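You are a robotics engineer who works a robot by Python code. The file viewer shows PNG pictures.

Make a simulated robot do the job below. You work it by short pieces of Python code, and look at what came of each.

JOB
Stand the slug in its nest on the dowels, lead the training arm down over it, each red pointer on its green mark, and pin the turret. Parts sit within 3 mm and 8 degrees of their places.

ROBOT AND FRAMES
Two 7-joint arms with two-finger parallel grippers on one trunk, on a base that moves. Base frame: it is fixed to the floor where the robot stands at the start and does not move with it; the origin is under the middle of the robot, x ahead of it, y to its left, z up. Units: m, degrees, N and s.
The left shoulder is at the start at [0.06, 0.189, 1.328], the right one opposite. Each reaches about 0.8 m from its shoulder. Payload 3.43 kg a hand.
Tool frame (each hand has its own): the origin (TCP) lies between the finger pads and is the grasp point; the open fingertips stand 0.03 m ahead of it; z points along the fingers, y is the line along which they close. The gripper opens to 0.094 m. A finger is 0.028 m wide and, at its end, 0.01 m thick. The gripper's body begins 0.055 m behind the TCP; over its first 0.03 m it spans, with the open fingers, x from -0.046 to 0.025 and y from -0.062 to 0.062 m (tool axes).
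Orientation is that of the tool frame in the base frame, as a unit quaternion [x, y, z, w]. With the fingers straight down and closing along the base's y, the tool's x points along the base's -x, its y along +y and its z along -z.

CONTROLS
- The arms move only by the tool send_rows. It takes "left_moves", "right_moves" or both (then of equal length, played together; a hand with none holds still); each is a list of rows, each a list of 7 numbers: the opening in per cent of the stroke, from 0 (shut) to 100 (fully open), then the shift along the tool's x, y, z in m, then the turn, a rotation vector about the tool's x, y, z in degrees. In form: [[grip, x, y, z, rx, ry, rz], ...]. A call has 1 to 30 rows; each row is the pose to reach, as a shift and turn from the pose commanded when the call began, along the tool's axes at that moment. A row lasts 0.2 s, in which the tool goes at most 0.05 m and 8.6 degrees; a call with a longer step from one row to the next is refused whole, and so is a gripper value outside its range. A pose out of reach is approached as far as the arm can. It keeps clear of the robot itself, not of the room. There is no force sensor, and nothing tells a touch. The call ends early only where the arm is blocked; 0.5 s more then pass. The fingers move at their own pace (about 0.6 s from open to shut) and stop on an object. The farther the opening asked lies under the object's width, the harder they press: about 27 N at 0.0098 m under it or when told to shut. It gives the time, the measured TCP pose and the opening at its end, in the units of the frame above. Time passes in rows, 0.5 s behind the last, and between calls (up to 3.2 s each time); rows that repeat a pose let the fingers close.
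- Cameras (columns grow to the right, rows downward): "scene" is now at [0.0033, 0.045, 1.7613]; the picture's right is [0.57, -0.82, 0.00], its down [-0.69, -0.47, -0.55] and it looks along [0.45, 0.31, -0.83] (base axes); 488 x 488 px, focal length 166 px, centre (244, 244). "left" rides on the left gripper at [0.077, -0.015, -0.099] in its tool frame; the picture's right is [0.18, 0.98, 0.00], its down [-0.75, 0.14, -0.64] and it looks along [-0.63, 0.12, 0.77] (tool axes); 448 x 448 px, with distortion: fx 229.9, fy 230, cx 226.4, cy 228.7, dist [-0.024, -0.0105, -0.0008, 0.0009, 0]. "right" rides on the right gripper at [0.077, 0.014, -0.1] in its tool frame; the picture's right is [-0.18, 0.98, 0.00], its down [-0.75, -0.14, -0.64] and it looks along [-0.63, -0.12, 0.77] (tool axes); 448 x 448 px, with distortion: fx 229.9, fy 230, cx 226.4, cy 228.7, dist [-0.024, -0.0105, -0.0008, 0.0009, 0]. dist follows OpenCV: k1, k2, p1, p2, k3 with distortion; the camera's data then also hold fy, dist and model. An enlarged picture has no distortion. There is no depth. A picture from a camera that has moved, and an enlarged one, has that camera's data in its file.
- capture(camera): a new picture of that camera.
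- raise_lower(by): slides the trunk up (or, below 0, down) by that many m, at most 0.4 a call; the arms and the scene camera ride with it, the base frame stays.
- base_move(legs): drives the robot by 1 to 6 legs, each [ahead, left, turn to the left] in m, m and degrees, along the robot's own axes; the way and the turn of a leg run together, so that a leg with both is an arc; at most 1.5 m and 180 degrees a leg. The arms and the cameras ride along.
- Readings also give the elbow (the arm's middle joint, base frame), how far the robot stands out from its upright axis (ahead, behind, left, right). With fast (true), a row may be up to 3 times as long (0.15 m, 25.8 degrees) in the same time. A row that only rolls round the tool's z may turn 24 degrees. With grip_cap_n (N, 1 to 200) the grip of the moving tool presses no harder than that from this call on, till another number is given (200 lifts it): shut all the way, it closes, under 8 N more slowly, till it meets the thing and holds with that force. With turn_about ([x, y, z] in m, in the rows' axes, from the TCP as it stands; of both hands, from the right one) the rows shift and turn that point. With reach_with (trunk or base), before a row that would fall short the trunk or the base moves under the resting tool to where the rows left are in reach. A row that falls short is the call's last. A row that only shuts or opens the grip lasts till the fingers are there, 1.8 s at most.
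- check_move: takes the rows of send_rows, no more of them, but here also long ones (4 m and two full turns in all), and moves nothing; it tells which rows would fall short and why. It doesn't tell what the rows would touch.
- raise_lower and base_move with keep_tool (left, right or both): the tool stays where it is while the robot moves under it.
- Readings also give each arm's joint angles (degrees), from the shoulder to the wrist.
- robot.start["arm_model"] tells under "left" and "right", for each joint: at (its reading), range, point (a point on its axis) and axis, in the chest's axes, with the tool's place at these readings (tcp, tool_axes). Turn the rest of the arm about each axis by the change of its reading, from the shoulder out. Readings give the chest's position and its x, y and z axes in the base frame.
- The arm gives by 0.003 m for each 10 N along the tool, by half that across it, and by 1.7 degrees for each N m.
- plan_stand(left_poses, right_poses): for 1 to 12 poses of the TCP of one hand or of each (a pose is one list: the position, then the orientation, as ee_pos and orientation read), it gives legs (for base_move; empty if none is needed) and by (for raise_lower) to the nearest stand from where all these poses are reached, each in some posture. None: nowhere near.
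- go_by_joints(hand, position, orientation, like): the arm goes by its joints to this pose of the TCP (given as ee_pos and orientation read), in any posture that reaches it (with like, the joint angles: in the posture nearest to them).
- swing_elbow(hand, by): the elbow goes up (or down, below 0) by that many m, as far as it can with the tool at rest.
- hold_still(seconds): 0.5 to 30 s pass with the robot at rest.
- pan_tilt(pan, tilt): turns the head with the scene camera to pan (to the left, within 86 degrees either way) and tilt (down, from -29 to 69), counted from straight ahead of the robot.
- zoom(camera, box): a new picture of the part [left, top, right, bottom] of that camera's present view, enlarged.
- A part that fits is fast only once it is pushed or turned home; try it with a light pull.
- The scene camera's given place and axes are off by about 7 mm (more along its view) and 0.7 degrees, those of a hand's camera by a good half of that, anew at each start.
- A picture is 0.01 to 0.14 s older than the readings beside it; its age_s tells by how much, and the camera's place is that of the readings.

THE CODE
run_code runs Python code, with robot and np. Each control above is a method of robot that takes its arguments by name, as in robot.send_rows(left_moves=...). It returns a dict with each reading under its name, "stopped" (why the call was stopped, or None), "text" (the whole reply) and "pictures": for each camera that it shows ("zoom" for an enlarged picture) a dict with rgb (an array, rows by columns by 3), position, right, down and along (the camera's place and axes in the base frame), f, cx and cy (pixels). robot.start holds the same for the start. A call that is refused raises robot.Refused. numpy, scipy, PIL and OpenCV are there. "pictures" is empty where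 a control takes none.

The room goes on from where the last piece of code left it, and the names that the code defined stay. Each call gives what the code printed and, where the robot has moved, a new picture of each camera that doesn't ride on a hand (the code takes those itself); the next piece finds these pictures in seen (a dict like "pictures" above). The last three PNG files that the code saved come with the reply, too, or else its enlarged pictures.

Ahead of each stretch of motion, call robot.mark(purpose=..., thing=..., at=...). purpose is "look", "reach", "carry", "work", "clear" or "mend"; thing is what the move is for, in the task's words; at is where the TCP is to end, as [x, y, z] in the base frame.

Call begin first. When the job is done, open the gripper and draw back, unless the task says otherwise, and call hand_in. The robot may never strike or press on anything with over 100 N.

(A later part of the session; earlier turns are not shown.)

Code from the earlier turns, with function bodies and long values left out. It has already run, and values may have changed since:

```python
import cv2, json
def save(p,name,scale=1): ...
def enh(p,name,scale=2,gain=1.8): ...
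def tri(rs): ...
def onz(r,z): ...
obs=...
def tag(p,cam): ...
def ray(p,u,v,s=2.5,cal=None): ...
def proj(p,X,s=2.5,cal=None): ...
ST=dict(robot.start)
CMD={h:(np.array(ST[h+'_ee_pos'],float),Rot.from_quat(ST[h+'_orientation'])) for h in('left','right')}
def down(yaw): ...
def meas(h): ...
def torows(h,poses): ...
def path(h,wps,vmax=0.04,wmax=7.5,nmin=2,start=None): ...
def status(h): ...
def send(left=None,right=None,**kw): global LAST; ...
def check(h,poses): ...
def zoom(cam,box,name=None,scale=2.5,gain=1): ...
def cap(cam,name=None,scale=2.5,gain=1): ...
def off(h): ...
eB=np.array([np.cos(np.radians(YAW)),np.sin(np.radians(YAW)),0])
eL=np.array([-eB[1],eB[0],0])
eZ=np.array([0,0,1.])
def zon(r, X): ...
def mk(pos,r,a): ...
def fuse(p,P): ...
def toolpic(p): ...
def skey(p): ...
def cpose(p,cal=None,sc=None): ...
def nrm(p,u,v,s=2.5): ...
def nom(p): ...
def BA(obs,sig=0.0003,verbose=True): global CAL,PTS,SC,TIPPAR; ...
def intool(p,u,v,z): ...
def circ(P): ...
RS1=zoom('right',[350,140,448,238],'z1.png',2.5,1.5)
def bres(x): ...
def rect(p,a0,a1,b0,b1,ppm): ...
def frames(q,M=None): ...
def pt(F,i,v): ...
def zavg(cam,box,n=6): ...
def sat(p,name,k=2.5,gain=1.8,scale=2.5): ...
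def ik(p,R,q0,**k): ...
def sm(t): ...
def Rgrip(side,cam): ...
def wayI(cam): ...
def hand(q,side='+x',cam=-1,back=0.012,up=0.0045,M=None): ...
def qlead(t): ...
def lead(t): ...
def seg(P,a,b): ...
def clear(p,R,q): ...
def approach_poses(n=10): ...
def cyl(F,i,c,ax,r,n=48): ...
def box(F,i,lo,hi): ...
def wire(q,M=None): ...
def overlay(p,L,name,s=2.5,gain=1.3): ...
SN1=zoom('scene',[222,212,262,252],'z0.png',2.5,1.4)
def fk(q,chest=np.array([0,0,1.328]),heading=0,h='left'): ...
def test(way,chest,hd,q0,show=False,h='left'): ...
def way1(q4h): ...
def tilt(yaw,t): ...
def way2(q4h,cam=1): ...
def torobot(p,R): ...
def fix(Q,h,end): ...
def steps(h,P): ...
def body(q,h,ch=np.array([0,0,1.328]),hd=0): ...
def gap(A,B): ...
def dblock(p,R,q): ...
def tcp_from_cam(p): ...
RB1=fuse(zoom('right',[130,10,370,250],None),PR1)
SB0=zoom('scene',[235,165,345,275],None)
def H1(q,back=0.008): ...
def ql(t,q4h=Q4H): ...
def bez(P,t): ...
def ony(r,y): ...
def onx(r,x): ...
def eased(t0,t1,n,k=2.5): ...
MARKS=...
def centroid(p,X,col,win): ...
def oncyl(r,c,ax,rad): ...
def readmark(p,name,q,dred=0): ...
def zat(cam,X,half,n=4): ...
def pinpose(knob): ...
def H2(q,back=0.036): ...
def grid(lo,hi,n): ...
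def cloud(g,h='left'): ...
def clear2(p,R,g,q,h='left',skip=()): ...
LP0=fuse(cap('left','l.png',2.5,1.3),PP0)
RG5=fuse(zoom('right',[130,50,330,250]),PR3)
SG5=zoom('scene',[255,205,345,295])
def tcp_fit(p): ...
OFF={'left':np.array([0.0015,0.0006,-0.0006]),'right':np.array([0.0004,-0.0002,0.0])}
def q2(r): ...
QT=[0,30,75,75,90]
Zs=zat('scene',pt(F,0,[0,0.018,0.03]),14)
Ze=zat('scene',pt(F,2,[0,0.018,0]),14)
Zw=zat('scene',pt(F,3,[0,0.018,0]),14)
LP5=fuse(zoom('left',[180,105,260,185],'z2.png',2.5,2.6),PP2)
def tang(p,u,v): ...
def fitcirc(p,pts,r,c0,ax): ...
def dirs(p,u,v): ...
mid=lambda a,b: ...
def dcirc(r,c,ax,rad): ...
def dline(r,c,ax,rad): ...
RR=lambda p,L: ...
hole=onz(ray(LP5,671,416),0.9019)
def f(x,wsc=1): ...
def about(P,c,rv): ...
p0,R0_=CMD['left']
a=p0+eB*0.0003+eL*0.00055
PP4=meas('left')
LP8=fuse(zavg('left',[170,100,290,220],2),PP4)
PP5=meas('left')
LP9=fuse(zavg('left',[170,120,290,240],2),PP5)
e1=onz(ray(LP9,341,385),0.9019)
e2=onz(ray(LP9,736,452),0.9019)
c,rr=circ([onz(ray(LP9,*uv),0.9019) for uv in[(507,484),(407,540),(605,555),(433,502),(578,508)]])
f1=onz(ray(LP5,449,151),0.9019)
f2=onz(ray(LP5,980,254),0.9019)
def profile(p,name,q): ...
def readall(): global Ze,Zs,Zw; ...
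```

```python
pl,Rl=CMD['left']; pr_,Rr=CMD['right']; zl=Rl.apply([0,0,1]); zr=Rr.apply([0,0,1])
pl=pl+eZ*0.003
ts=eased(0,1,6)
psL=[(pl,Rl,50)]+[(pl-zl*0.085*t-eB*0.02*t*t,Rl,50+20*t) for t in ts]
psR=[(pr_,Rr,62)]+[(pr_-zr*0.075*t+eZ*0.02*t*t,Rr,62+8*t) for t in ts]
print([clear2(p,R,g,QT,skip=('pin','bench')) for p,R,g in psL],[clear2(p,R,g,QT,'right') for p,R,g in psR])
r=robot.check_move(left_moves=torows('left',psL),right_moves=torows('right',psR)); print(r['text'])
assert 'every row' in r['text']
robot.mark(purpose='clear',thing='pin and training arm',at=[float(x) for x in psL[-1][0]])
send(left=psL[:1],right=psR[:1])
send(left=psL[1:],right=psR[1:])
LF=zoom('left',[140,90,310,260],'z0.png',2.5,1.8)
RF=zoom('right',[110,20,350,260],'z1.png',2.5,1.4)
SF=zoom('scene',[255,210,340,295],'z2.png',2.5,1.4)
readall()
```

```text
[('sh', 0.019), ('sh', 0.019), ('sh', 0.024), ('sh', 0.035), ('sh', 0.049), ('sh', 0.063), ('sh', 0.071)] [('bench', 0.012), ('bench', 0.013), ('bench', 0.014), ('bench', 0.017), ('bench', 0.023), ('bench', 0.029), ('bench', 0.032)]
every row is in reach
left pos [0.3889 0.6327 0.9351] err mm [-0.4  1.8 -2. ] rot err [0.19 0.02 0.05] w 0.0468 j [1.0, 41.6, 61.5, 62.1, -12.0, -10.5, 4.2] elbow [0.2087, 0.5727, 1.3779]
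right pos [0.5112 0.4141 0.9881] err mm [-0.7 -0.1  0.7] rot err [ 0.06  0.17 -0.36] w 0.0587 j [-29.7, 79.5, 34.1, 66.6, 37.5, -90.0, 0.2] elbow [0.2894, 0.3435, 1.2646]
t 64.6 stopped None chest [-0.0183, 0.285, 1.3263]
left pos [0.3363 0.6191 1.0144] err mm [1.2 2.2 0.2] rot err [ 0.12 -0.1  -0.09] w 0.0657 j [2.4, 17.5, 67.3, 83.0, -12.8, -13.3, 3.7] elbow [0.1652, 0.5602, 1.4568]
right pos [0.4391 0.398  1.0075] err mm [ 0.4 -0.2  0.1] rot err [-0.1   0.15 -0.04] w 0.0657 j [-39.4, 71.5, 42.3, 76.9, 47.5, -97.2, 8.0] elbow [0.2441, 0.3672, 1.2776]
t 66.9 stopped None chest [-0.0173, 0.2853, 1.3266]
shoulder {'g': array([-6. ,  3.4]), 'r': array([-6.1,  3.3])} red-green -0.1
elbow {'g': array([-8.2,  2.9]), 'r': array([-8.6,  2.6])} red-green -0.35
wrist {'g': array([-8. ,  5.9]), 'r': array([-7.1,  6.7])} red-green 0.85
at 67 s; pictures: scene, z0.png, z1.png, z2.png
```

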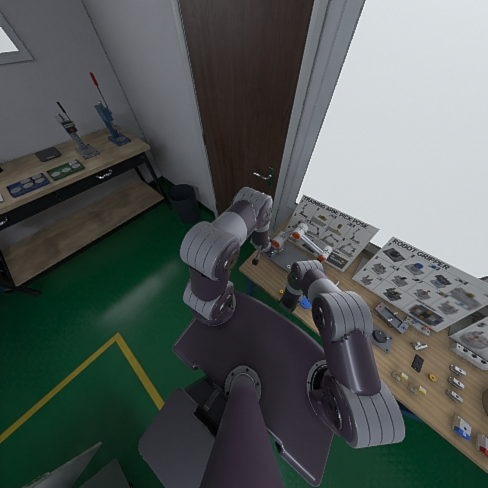

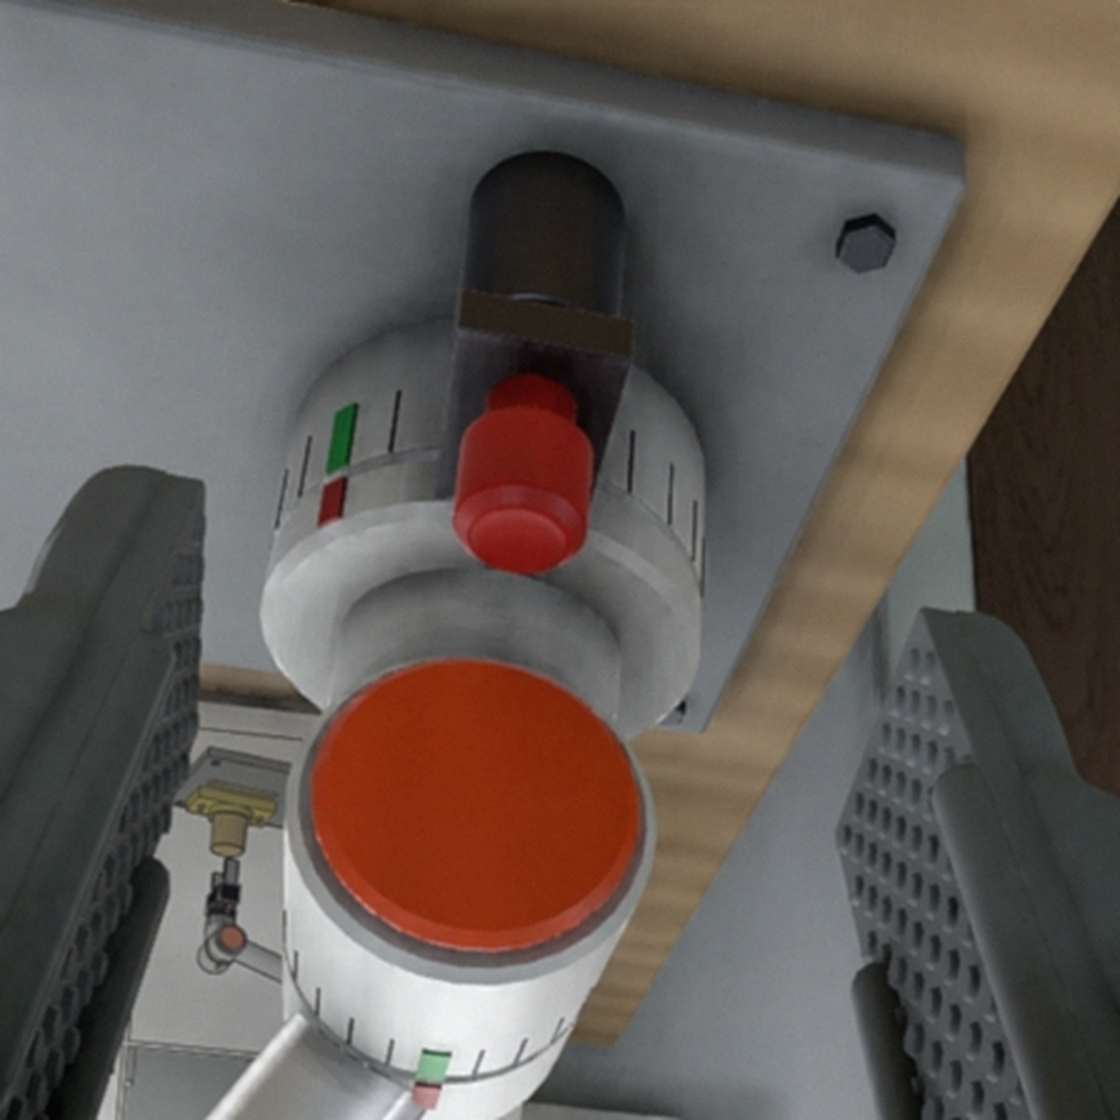

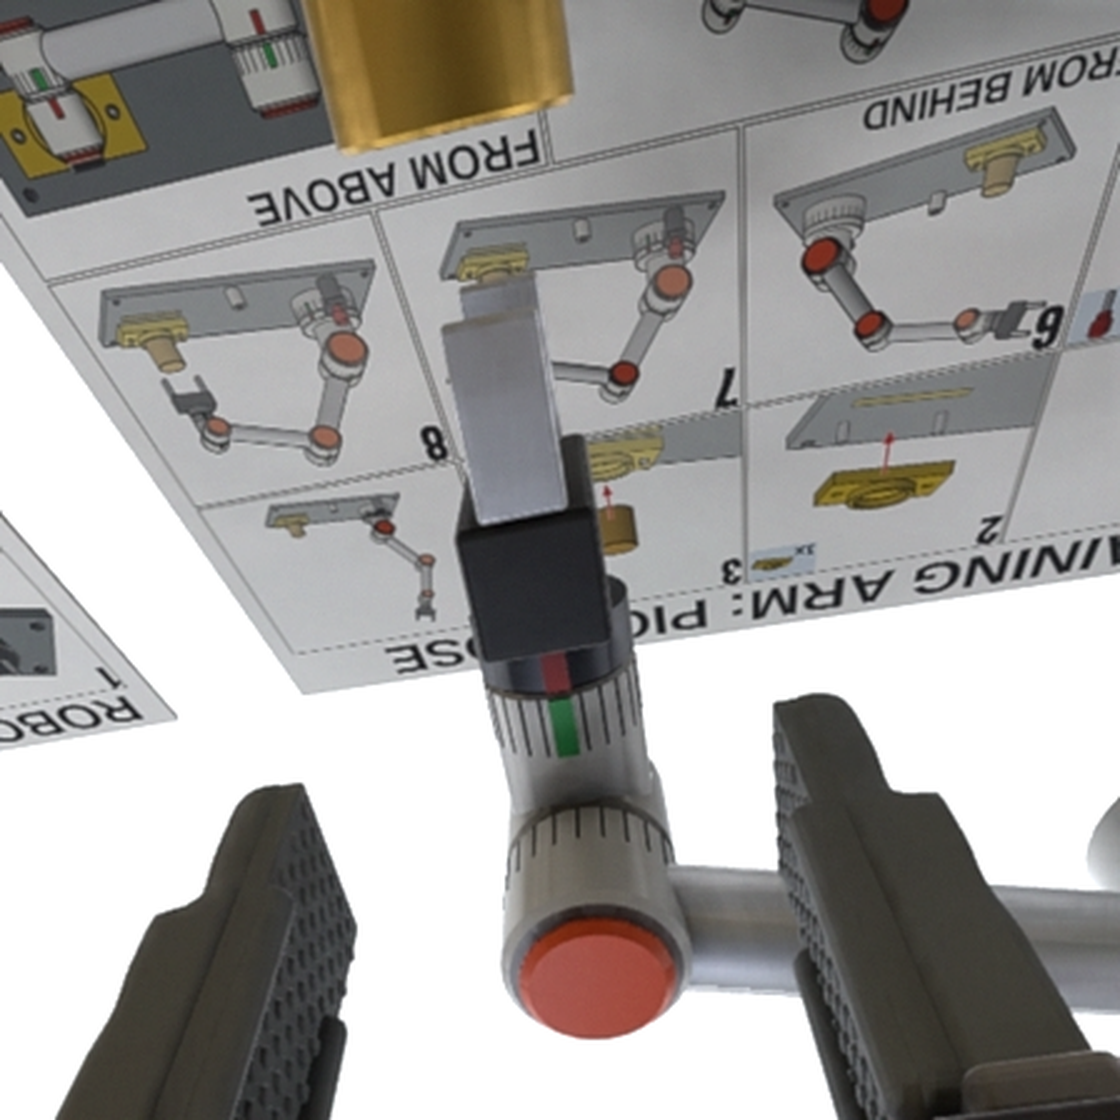

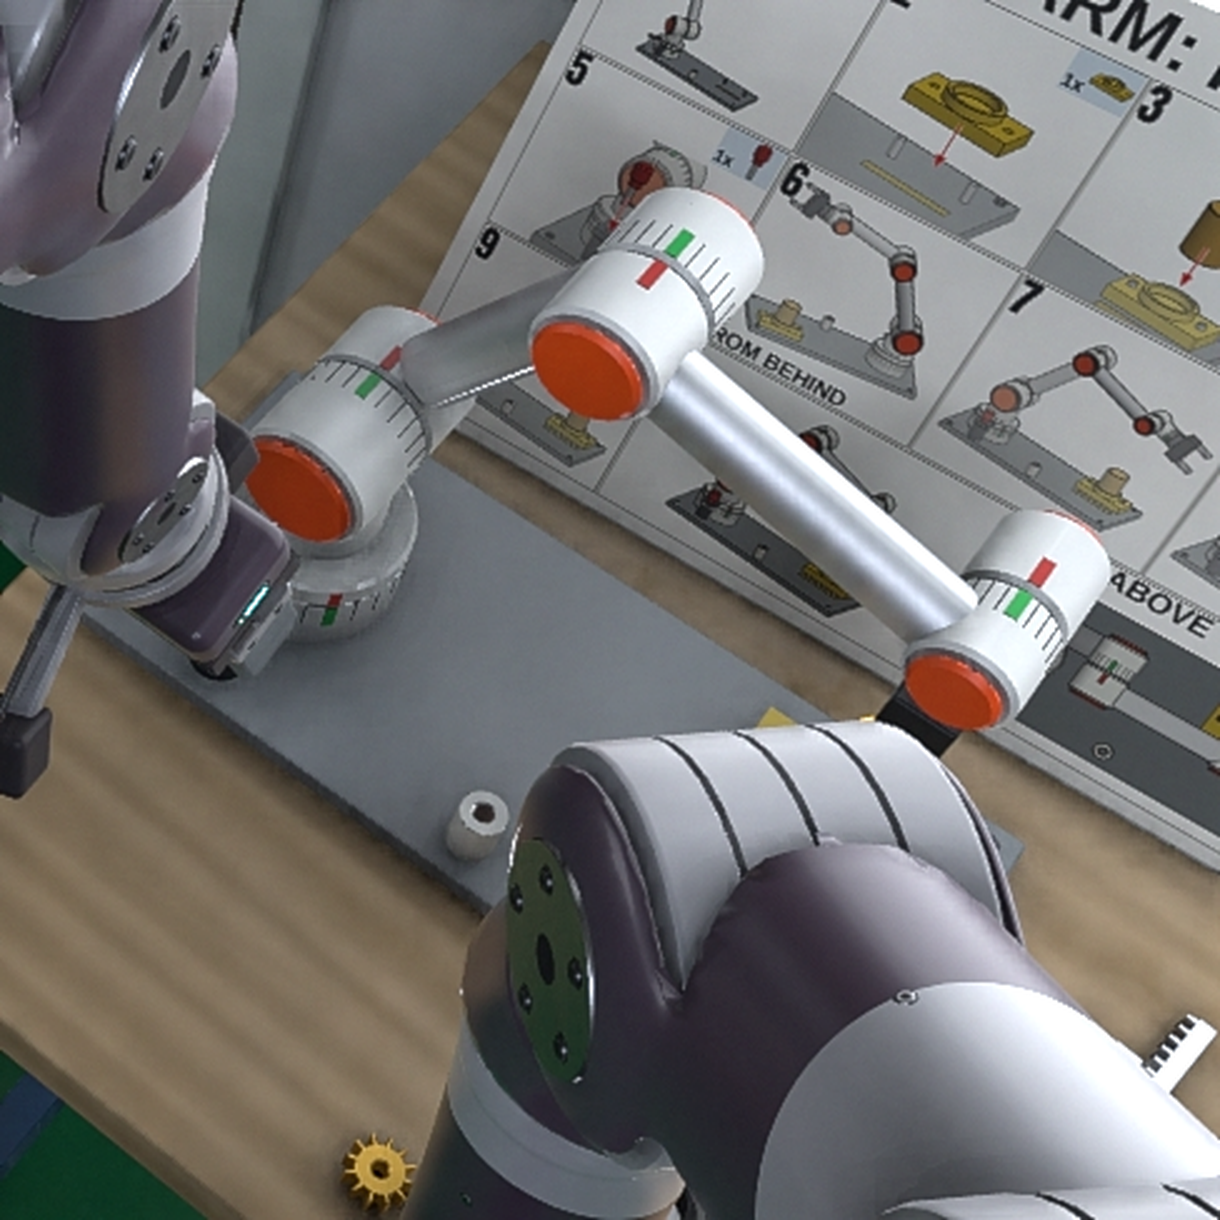

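```python
LF2=fuse(zoom('left',[0,100,150,250],'z0.png',2.5,1.6),meas('left'))
RF2=fuse(zoom('right',[110,0,290,180]),meas('right'))
a=np.linspace(0,2*np.pi,49); ring=lambda z,r:np.c_[0.5505+r*np.cos(a),0.4227+r*np.sin(a),0*a+z]
overlay(RF2,wire(QT)+[ring(0.922,0.02)],'o1.png',gain=1.5)
```

```text
at 67 s; pictures: z0.png, o1.png
```

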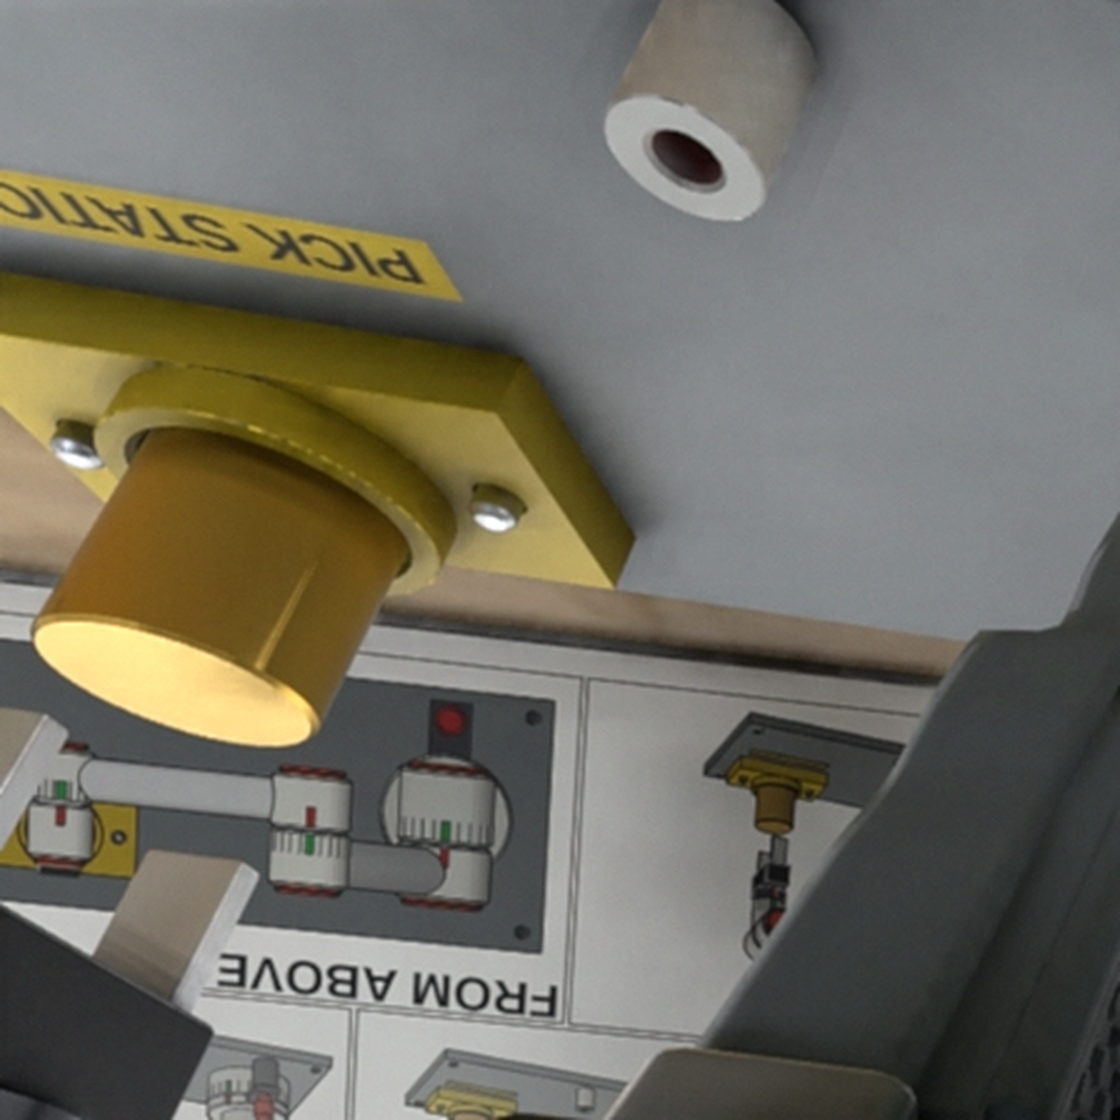

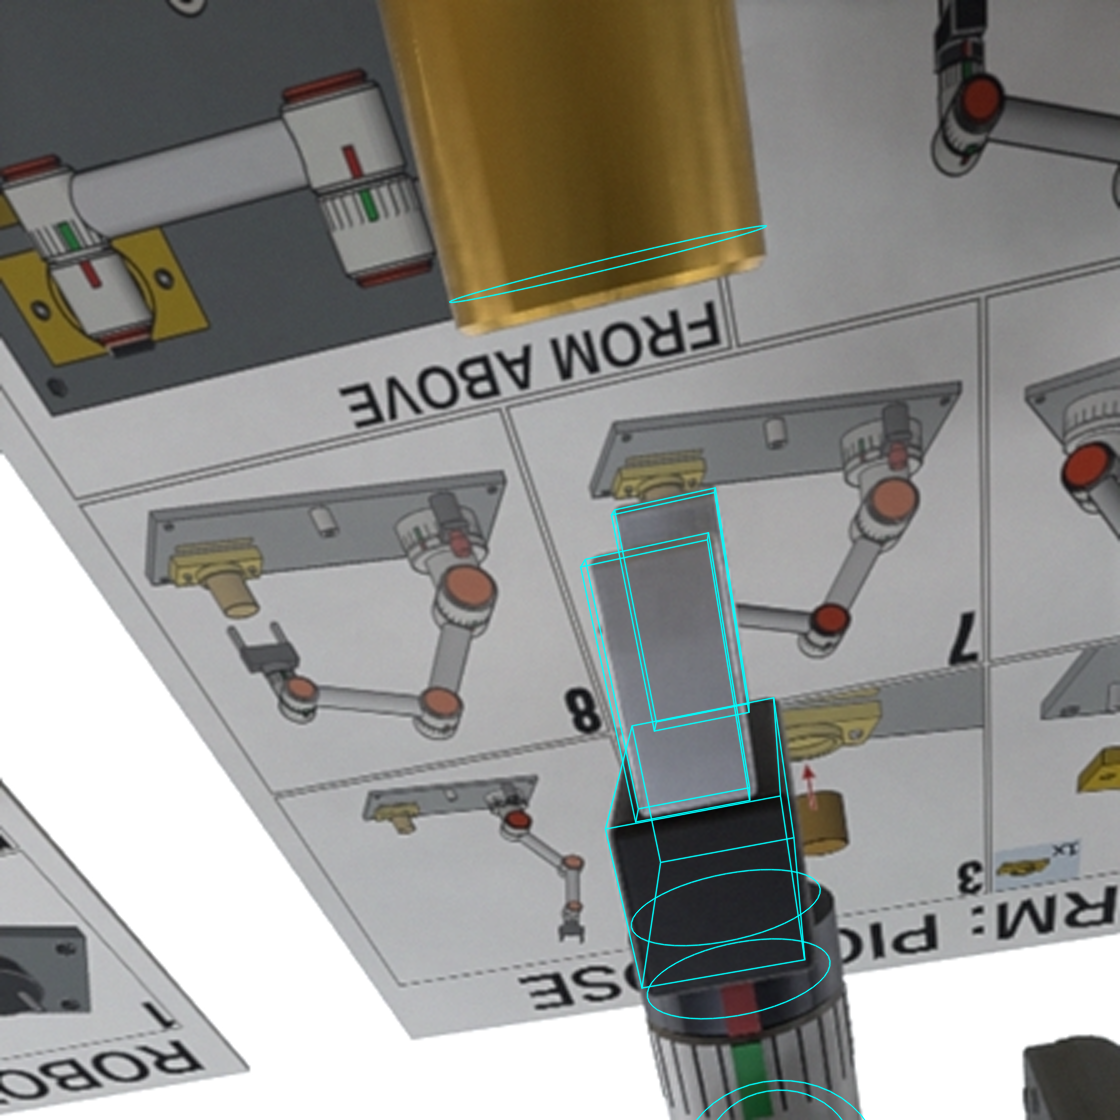

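```python
obs.pop('lug2',None)
obs['dowelL']+=[(LF2,493,515),(SN1,478,592)]; obs['dowelR']+=[(LF2,74,450),(SN1,783,689)]
obs['labelFL']+=[(LF2,428,241),(SN1,365,810)]; obs['labelBL']+=[(LF2,463,302),(SN1,388,763)]; obs['labelFR']+=[(SN1,726,923)]
obs['boltFR']+=[(SN1,673,1147)]; obs['boltBR']+=[(SN1,906,634)]
obs['nTopFL']=[(LF2,497,413),(SN1,387,680),(SG5,659,817),(LP0,402,452)][:3]
obs['nBotFL']=[(LF2,526,357),(SN1,390,716),(SG5,658,836)]
obs['nTopBL']=[(LF2,613,588),(SN1,480,506),(SG5,724,738)]
obs['nTopFR']=[(SN1,791,806),(LP0,171,414),(RS1,663,833)]
obs['nBotFR']=[(SN1,786,842),(LP0,181,391),(RS1,618,796)]
obs['slug2']=[(SN1,631,511),(LF2,176,683),(RB1,252,203),(RG5,487,235),(SB0,906,1090),(SG5,833,786),(LP0,266,561)]
BA(obs,verbose=False)
for k in('dowelL','dowelR','labelFL','labelBL','labelFR','nTopFL','nBotFL','nTopBL','nTopFR','nBotFR','slug2','slugtop','nestFL','nestBL','nestholeL','nestholeR','board2BL'): print(k,PTS[k],np.round(tri([ray(*a) for a in obs[k]])[1]*1000,1))
```

```text
scene [-0.091   0.2476  0.1405] [ 2.8221  2.0481 -3.1743]
left [ 0.0212  0.0601 -0.1771] [2.2064 0.9936 2.9585]
right [0.1389 0.3575 0.0311] [-1.4577 -0.3118 -3.8806]
tips [0.0136 0.0009] cost 158.62573926212045
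dowelL [0.5426 0.4579 0.8805] [0.5 0.3 0.2 0.5 0.2 0.5 0.2]
dowelR [0.5587 0.3876 0.8803] [0.4 0.3 0.4 0.5 0.2 0.3 0.4 0.6 0.2]
labelFL [0.4918 0.4524 0.8619] [0.3 0.3 0.1 0.5 0.6 1.3 0.3 0.5]
labelBL [0.5045 0.4552 0.8621] [0.  0.1 0.2 0.1 0.2 0.2]
labelFR [0.5112 0.3709 0.8619] [0.6 0.1 0.2 0.2 0.2 1.7 0.5]
nTopFL [0.5142 0.4627 0.8759] [0.6 0.8 1.2]
nBotFL [0.5149 0.4621 0.8618] [1.2 1.2 2.3]
nTopBL [0.5655 0.4734 0.8756] [0.1 0.3 0.3]
nTopFR [0.5365 0.3714 0.8752] [0.4 0.1 0.4]
nBotFR [0.5361 0.3711 0.8627] [0.4 0.2 0.4]
slug2 [0.5514 0.4222 0.9248] [0.4 0.4 0.3 0.1 0.7 0.7 0.3]
slugtop [0.4356 0.2201 0.8984] [0.3 0.3]
nestFL [0.5316 0.2213 0.8634] [0.2 0.2 0. ]
nestBL [0.5812 0.2363 0.8629] [0.1 0.1 0.1]
nestholeL [0.5595 0.2186 0.864 ] [0.1 0.  0.1]
nestholeR [0.581  0.1497 0.8638] [0.1 0.  0.1 0.2 0.2]
board2BL [0.6872 0.2452 0.8523] [0.4 0.3 0.1]
at 67 s; pictures: none, as the robot has not moved
```

Request:
hand_in()

```text
Handed in.
```

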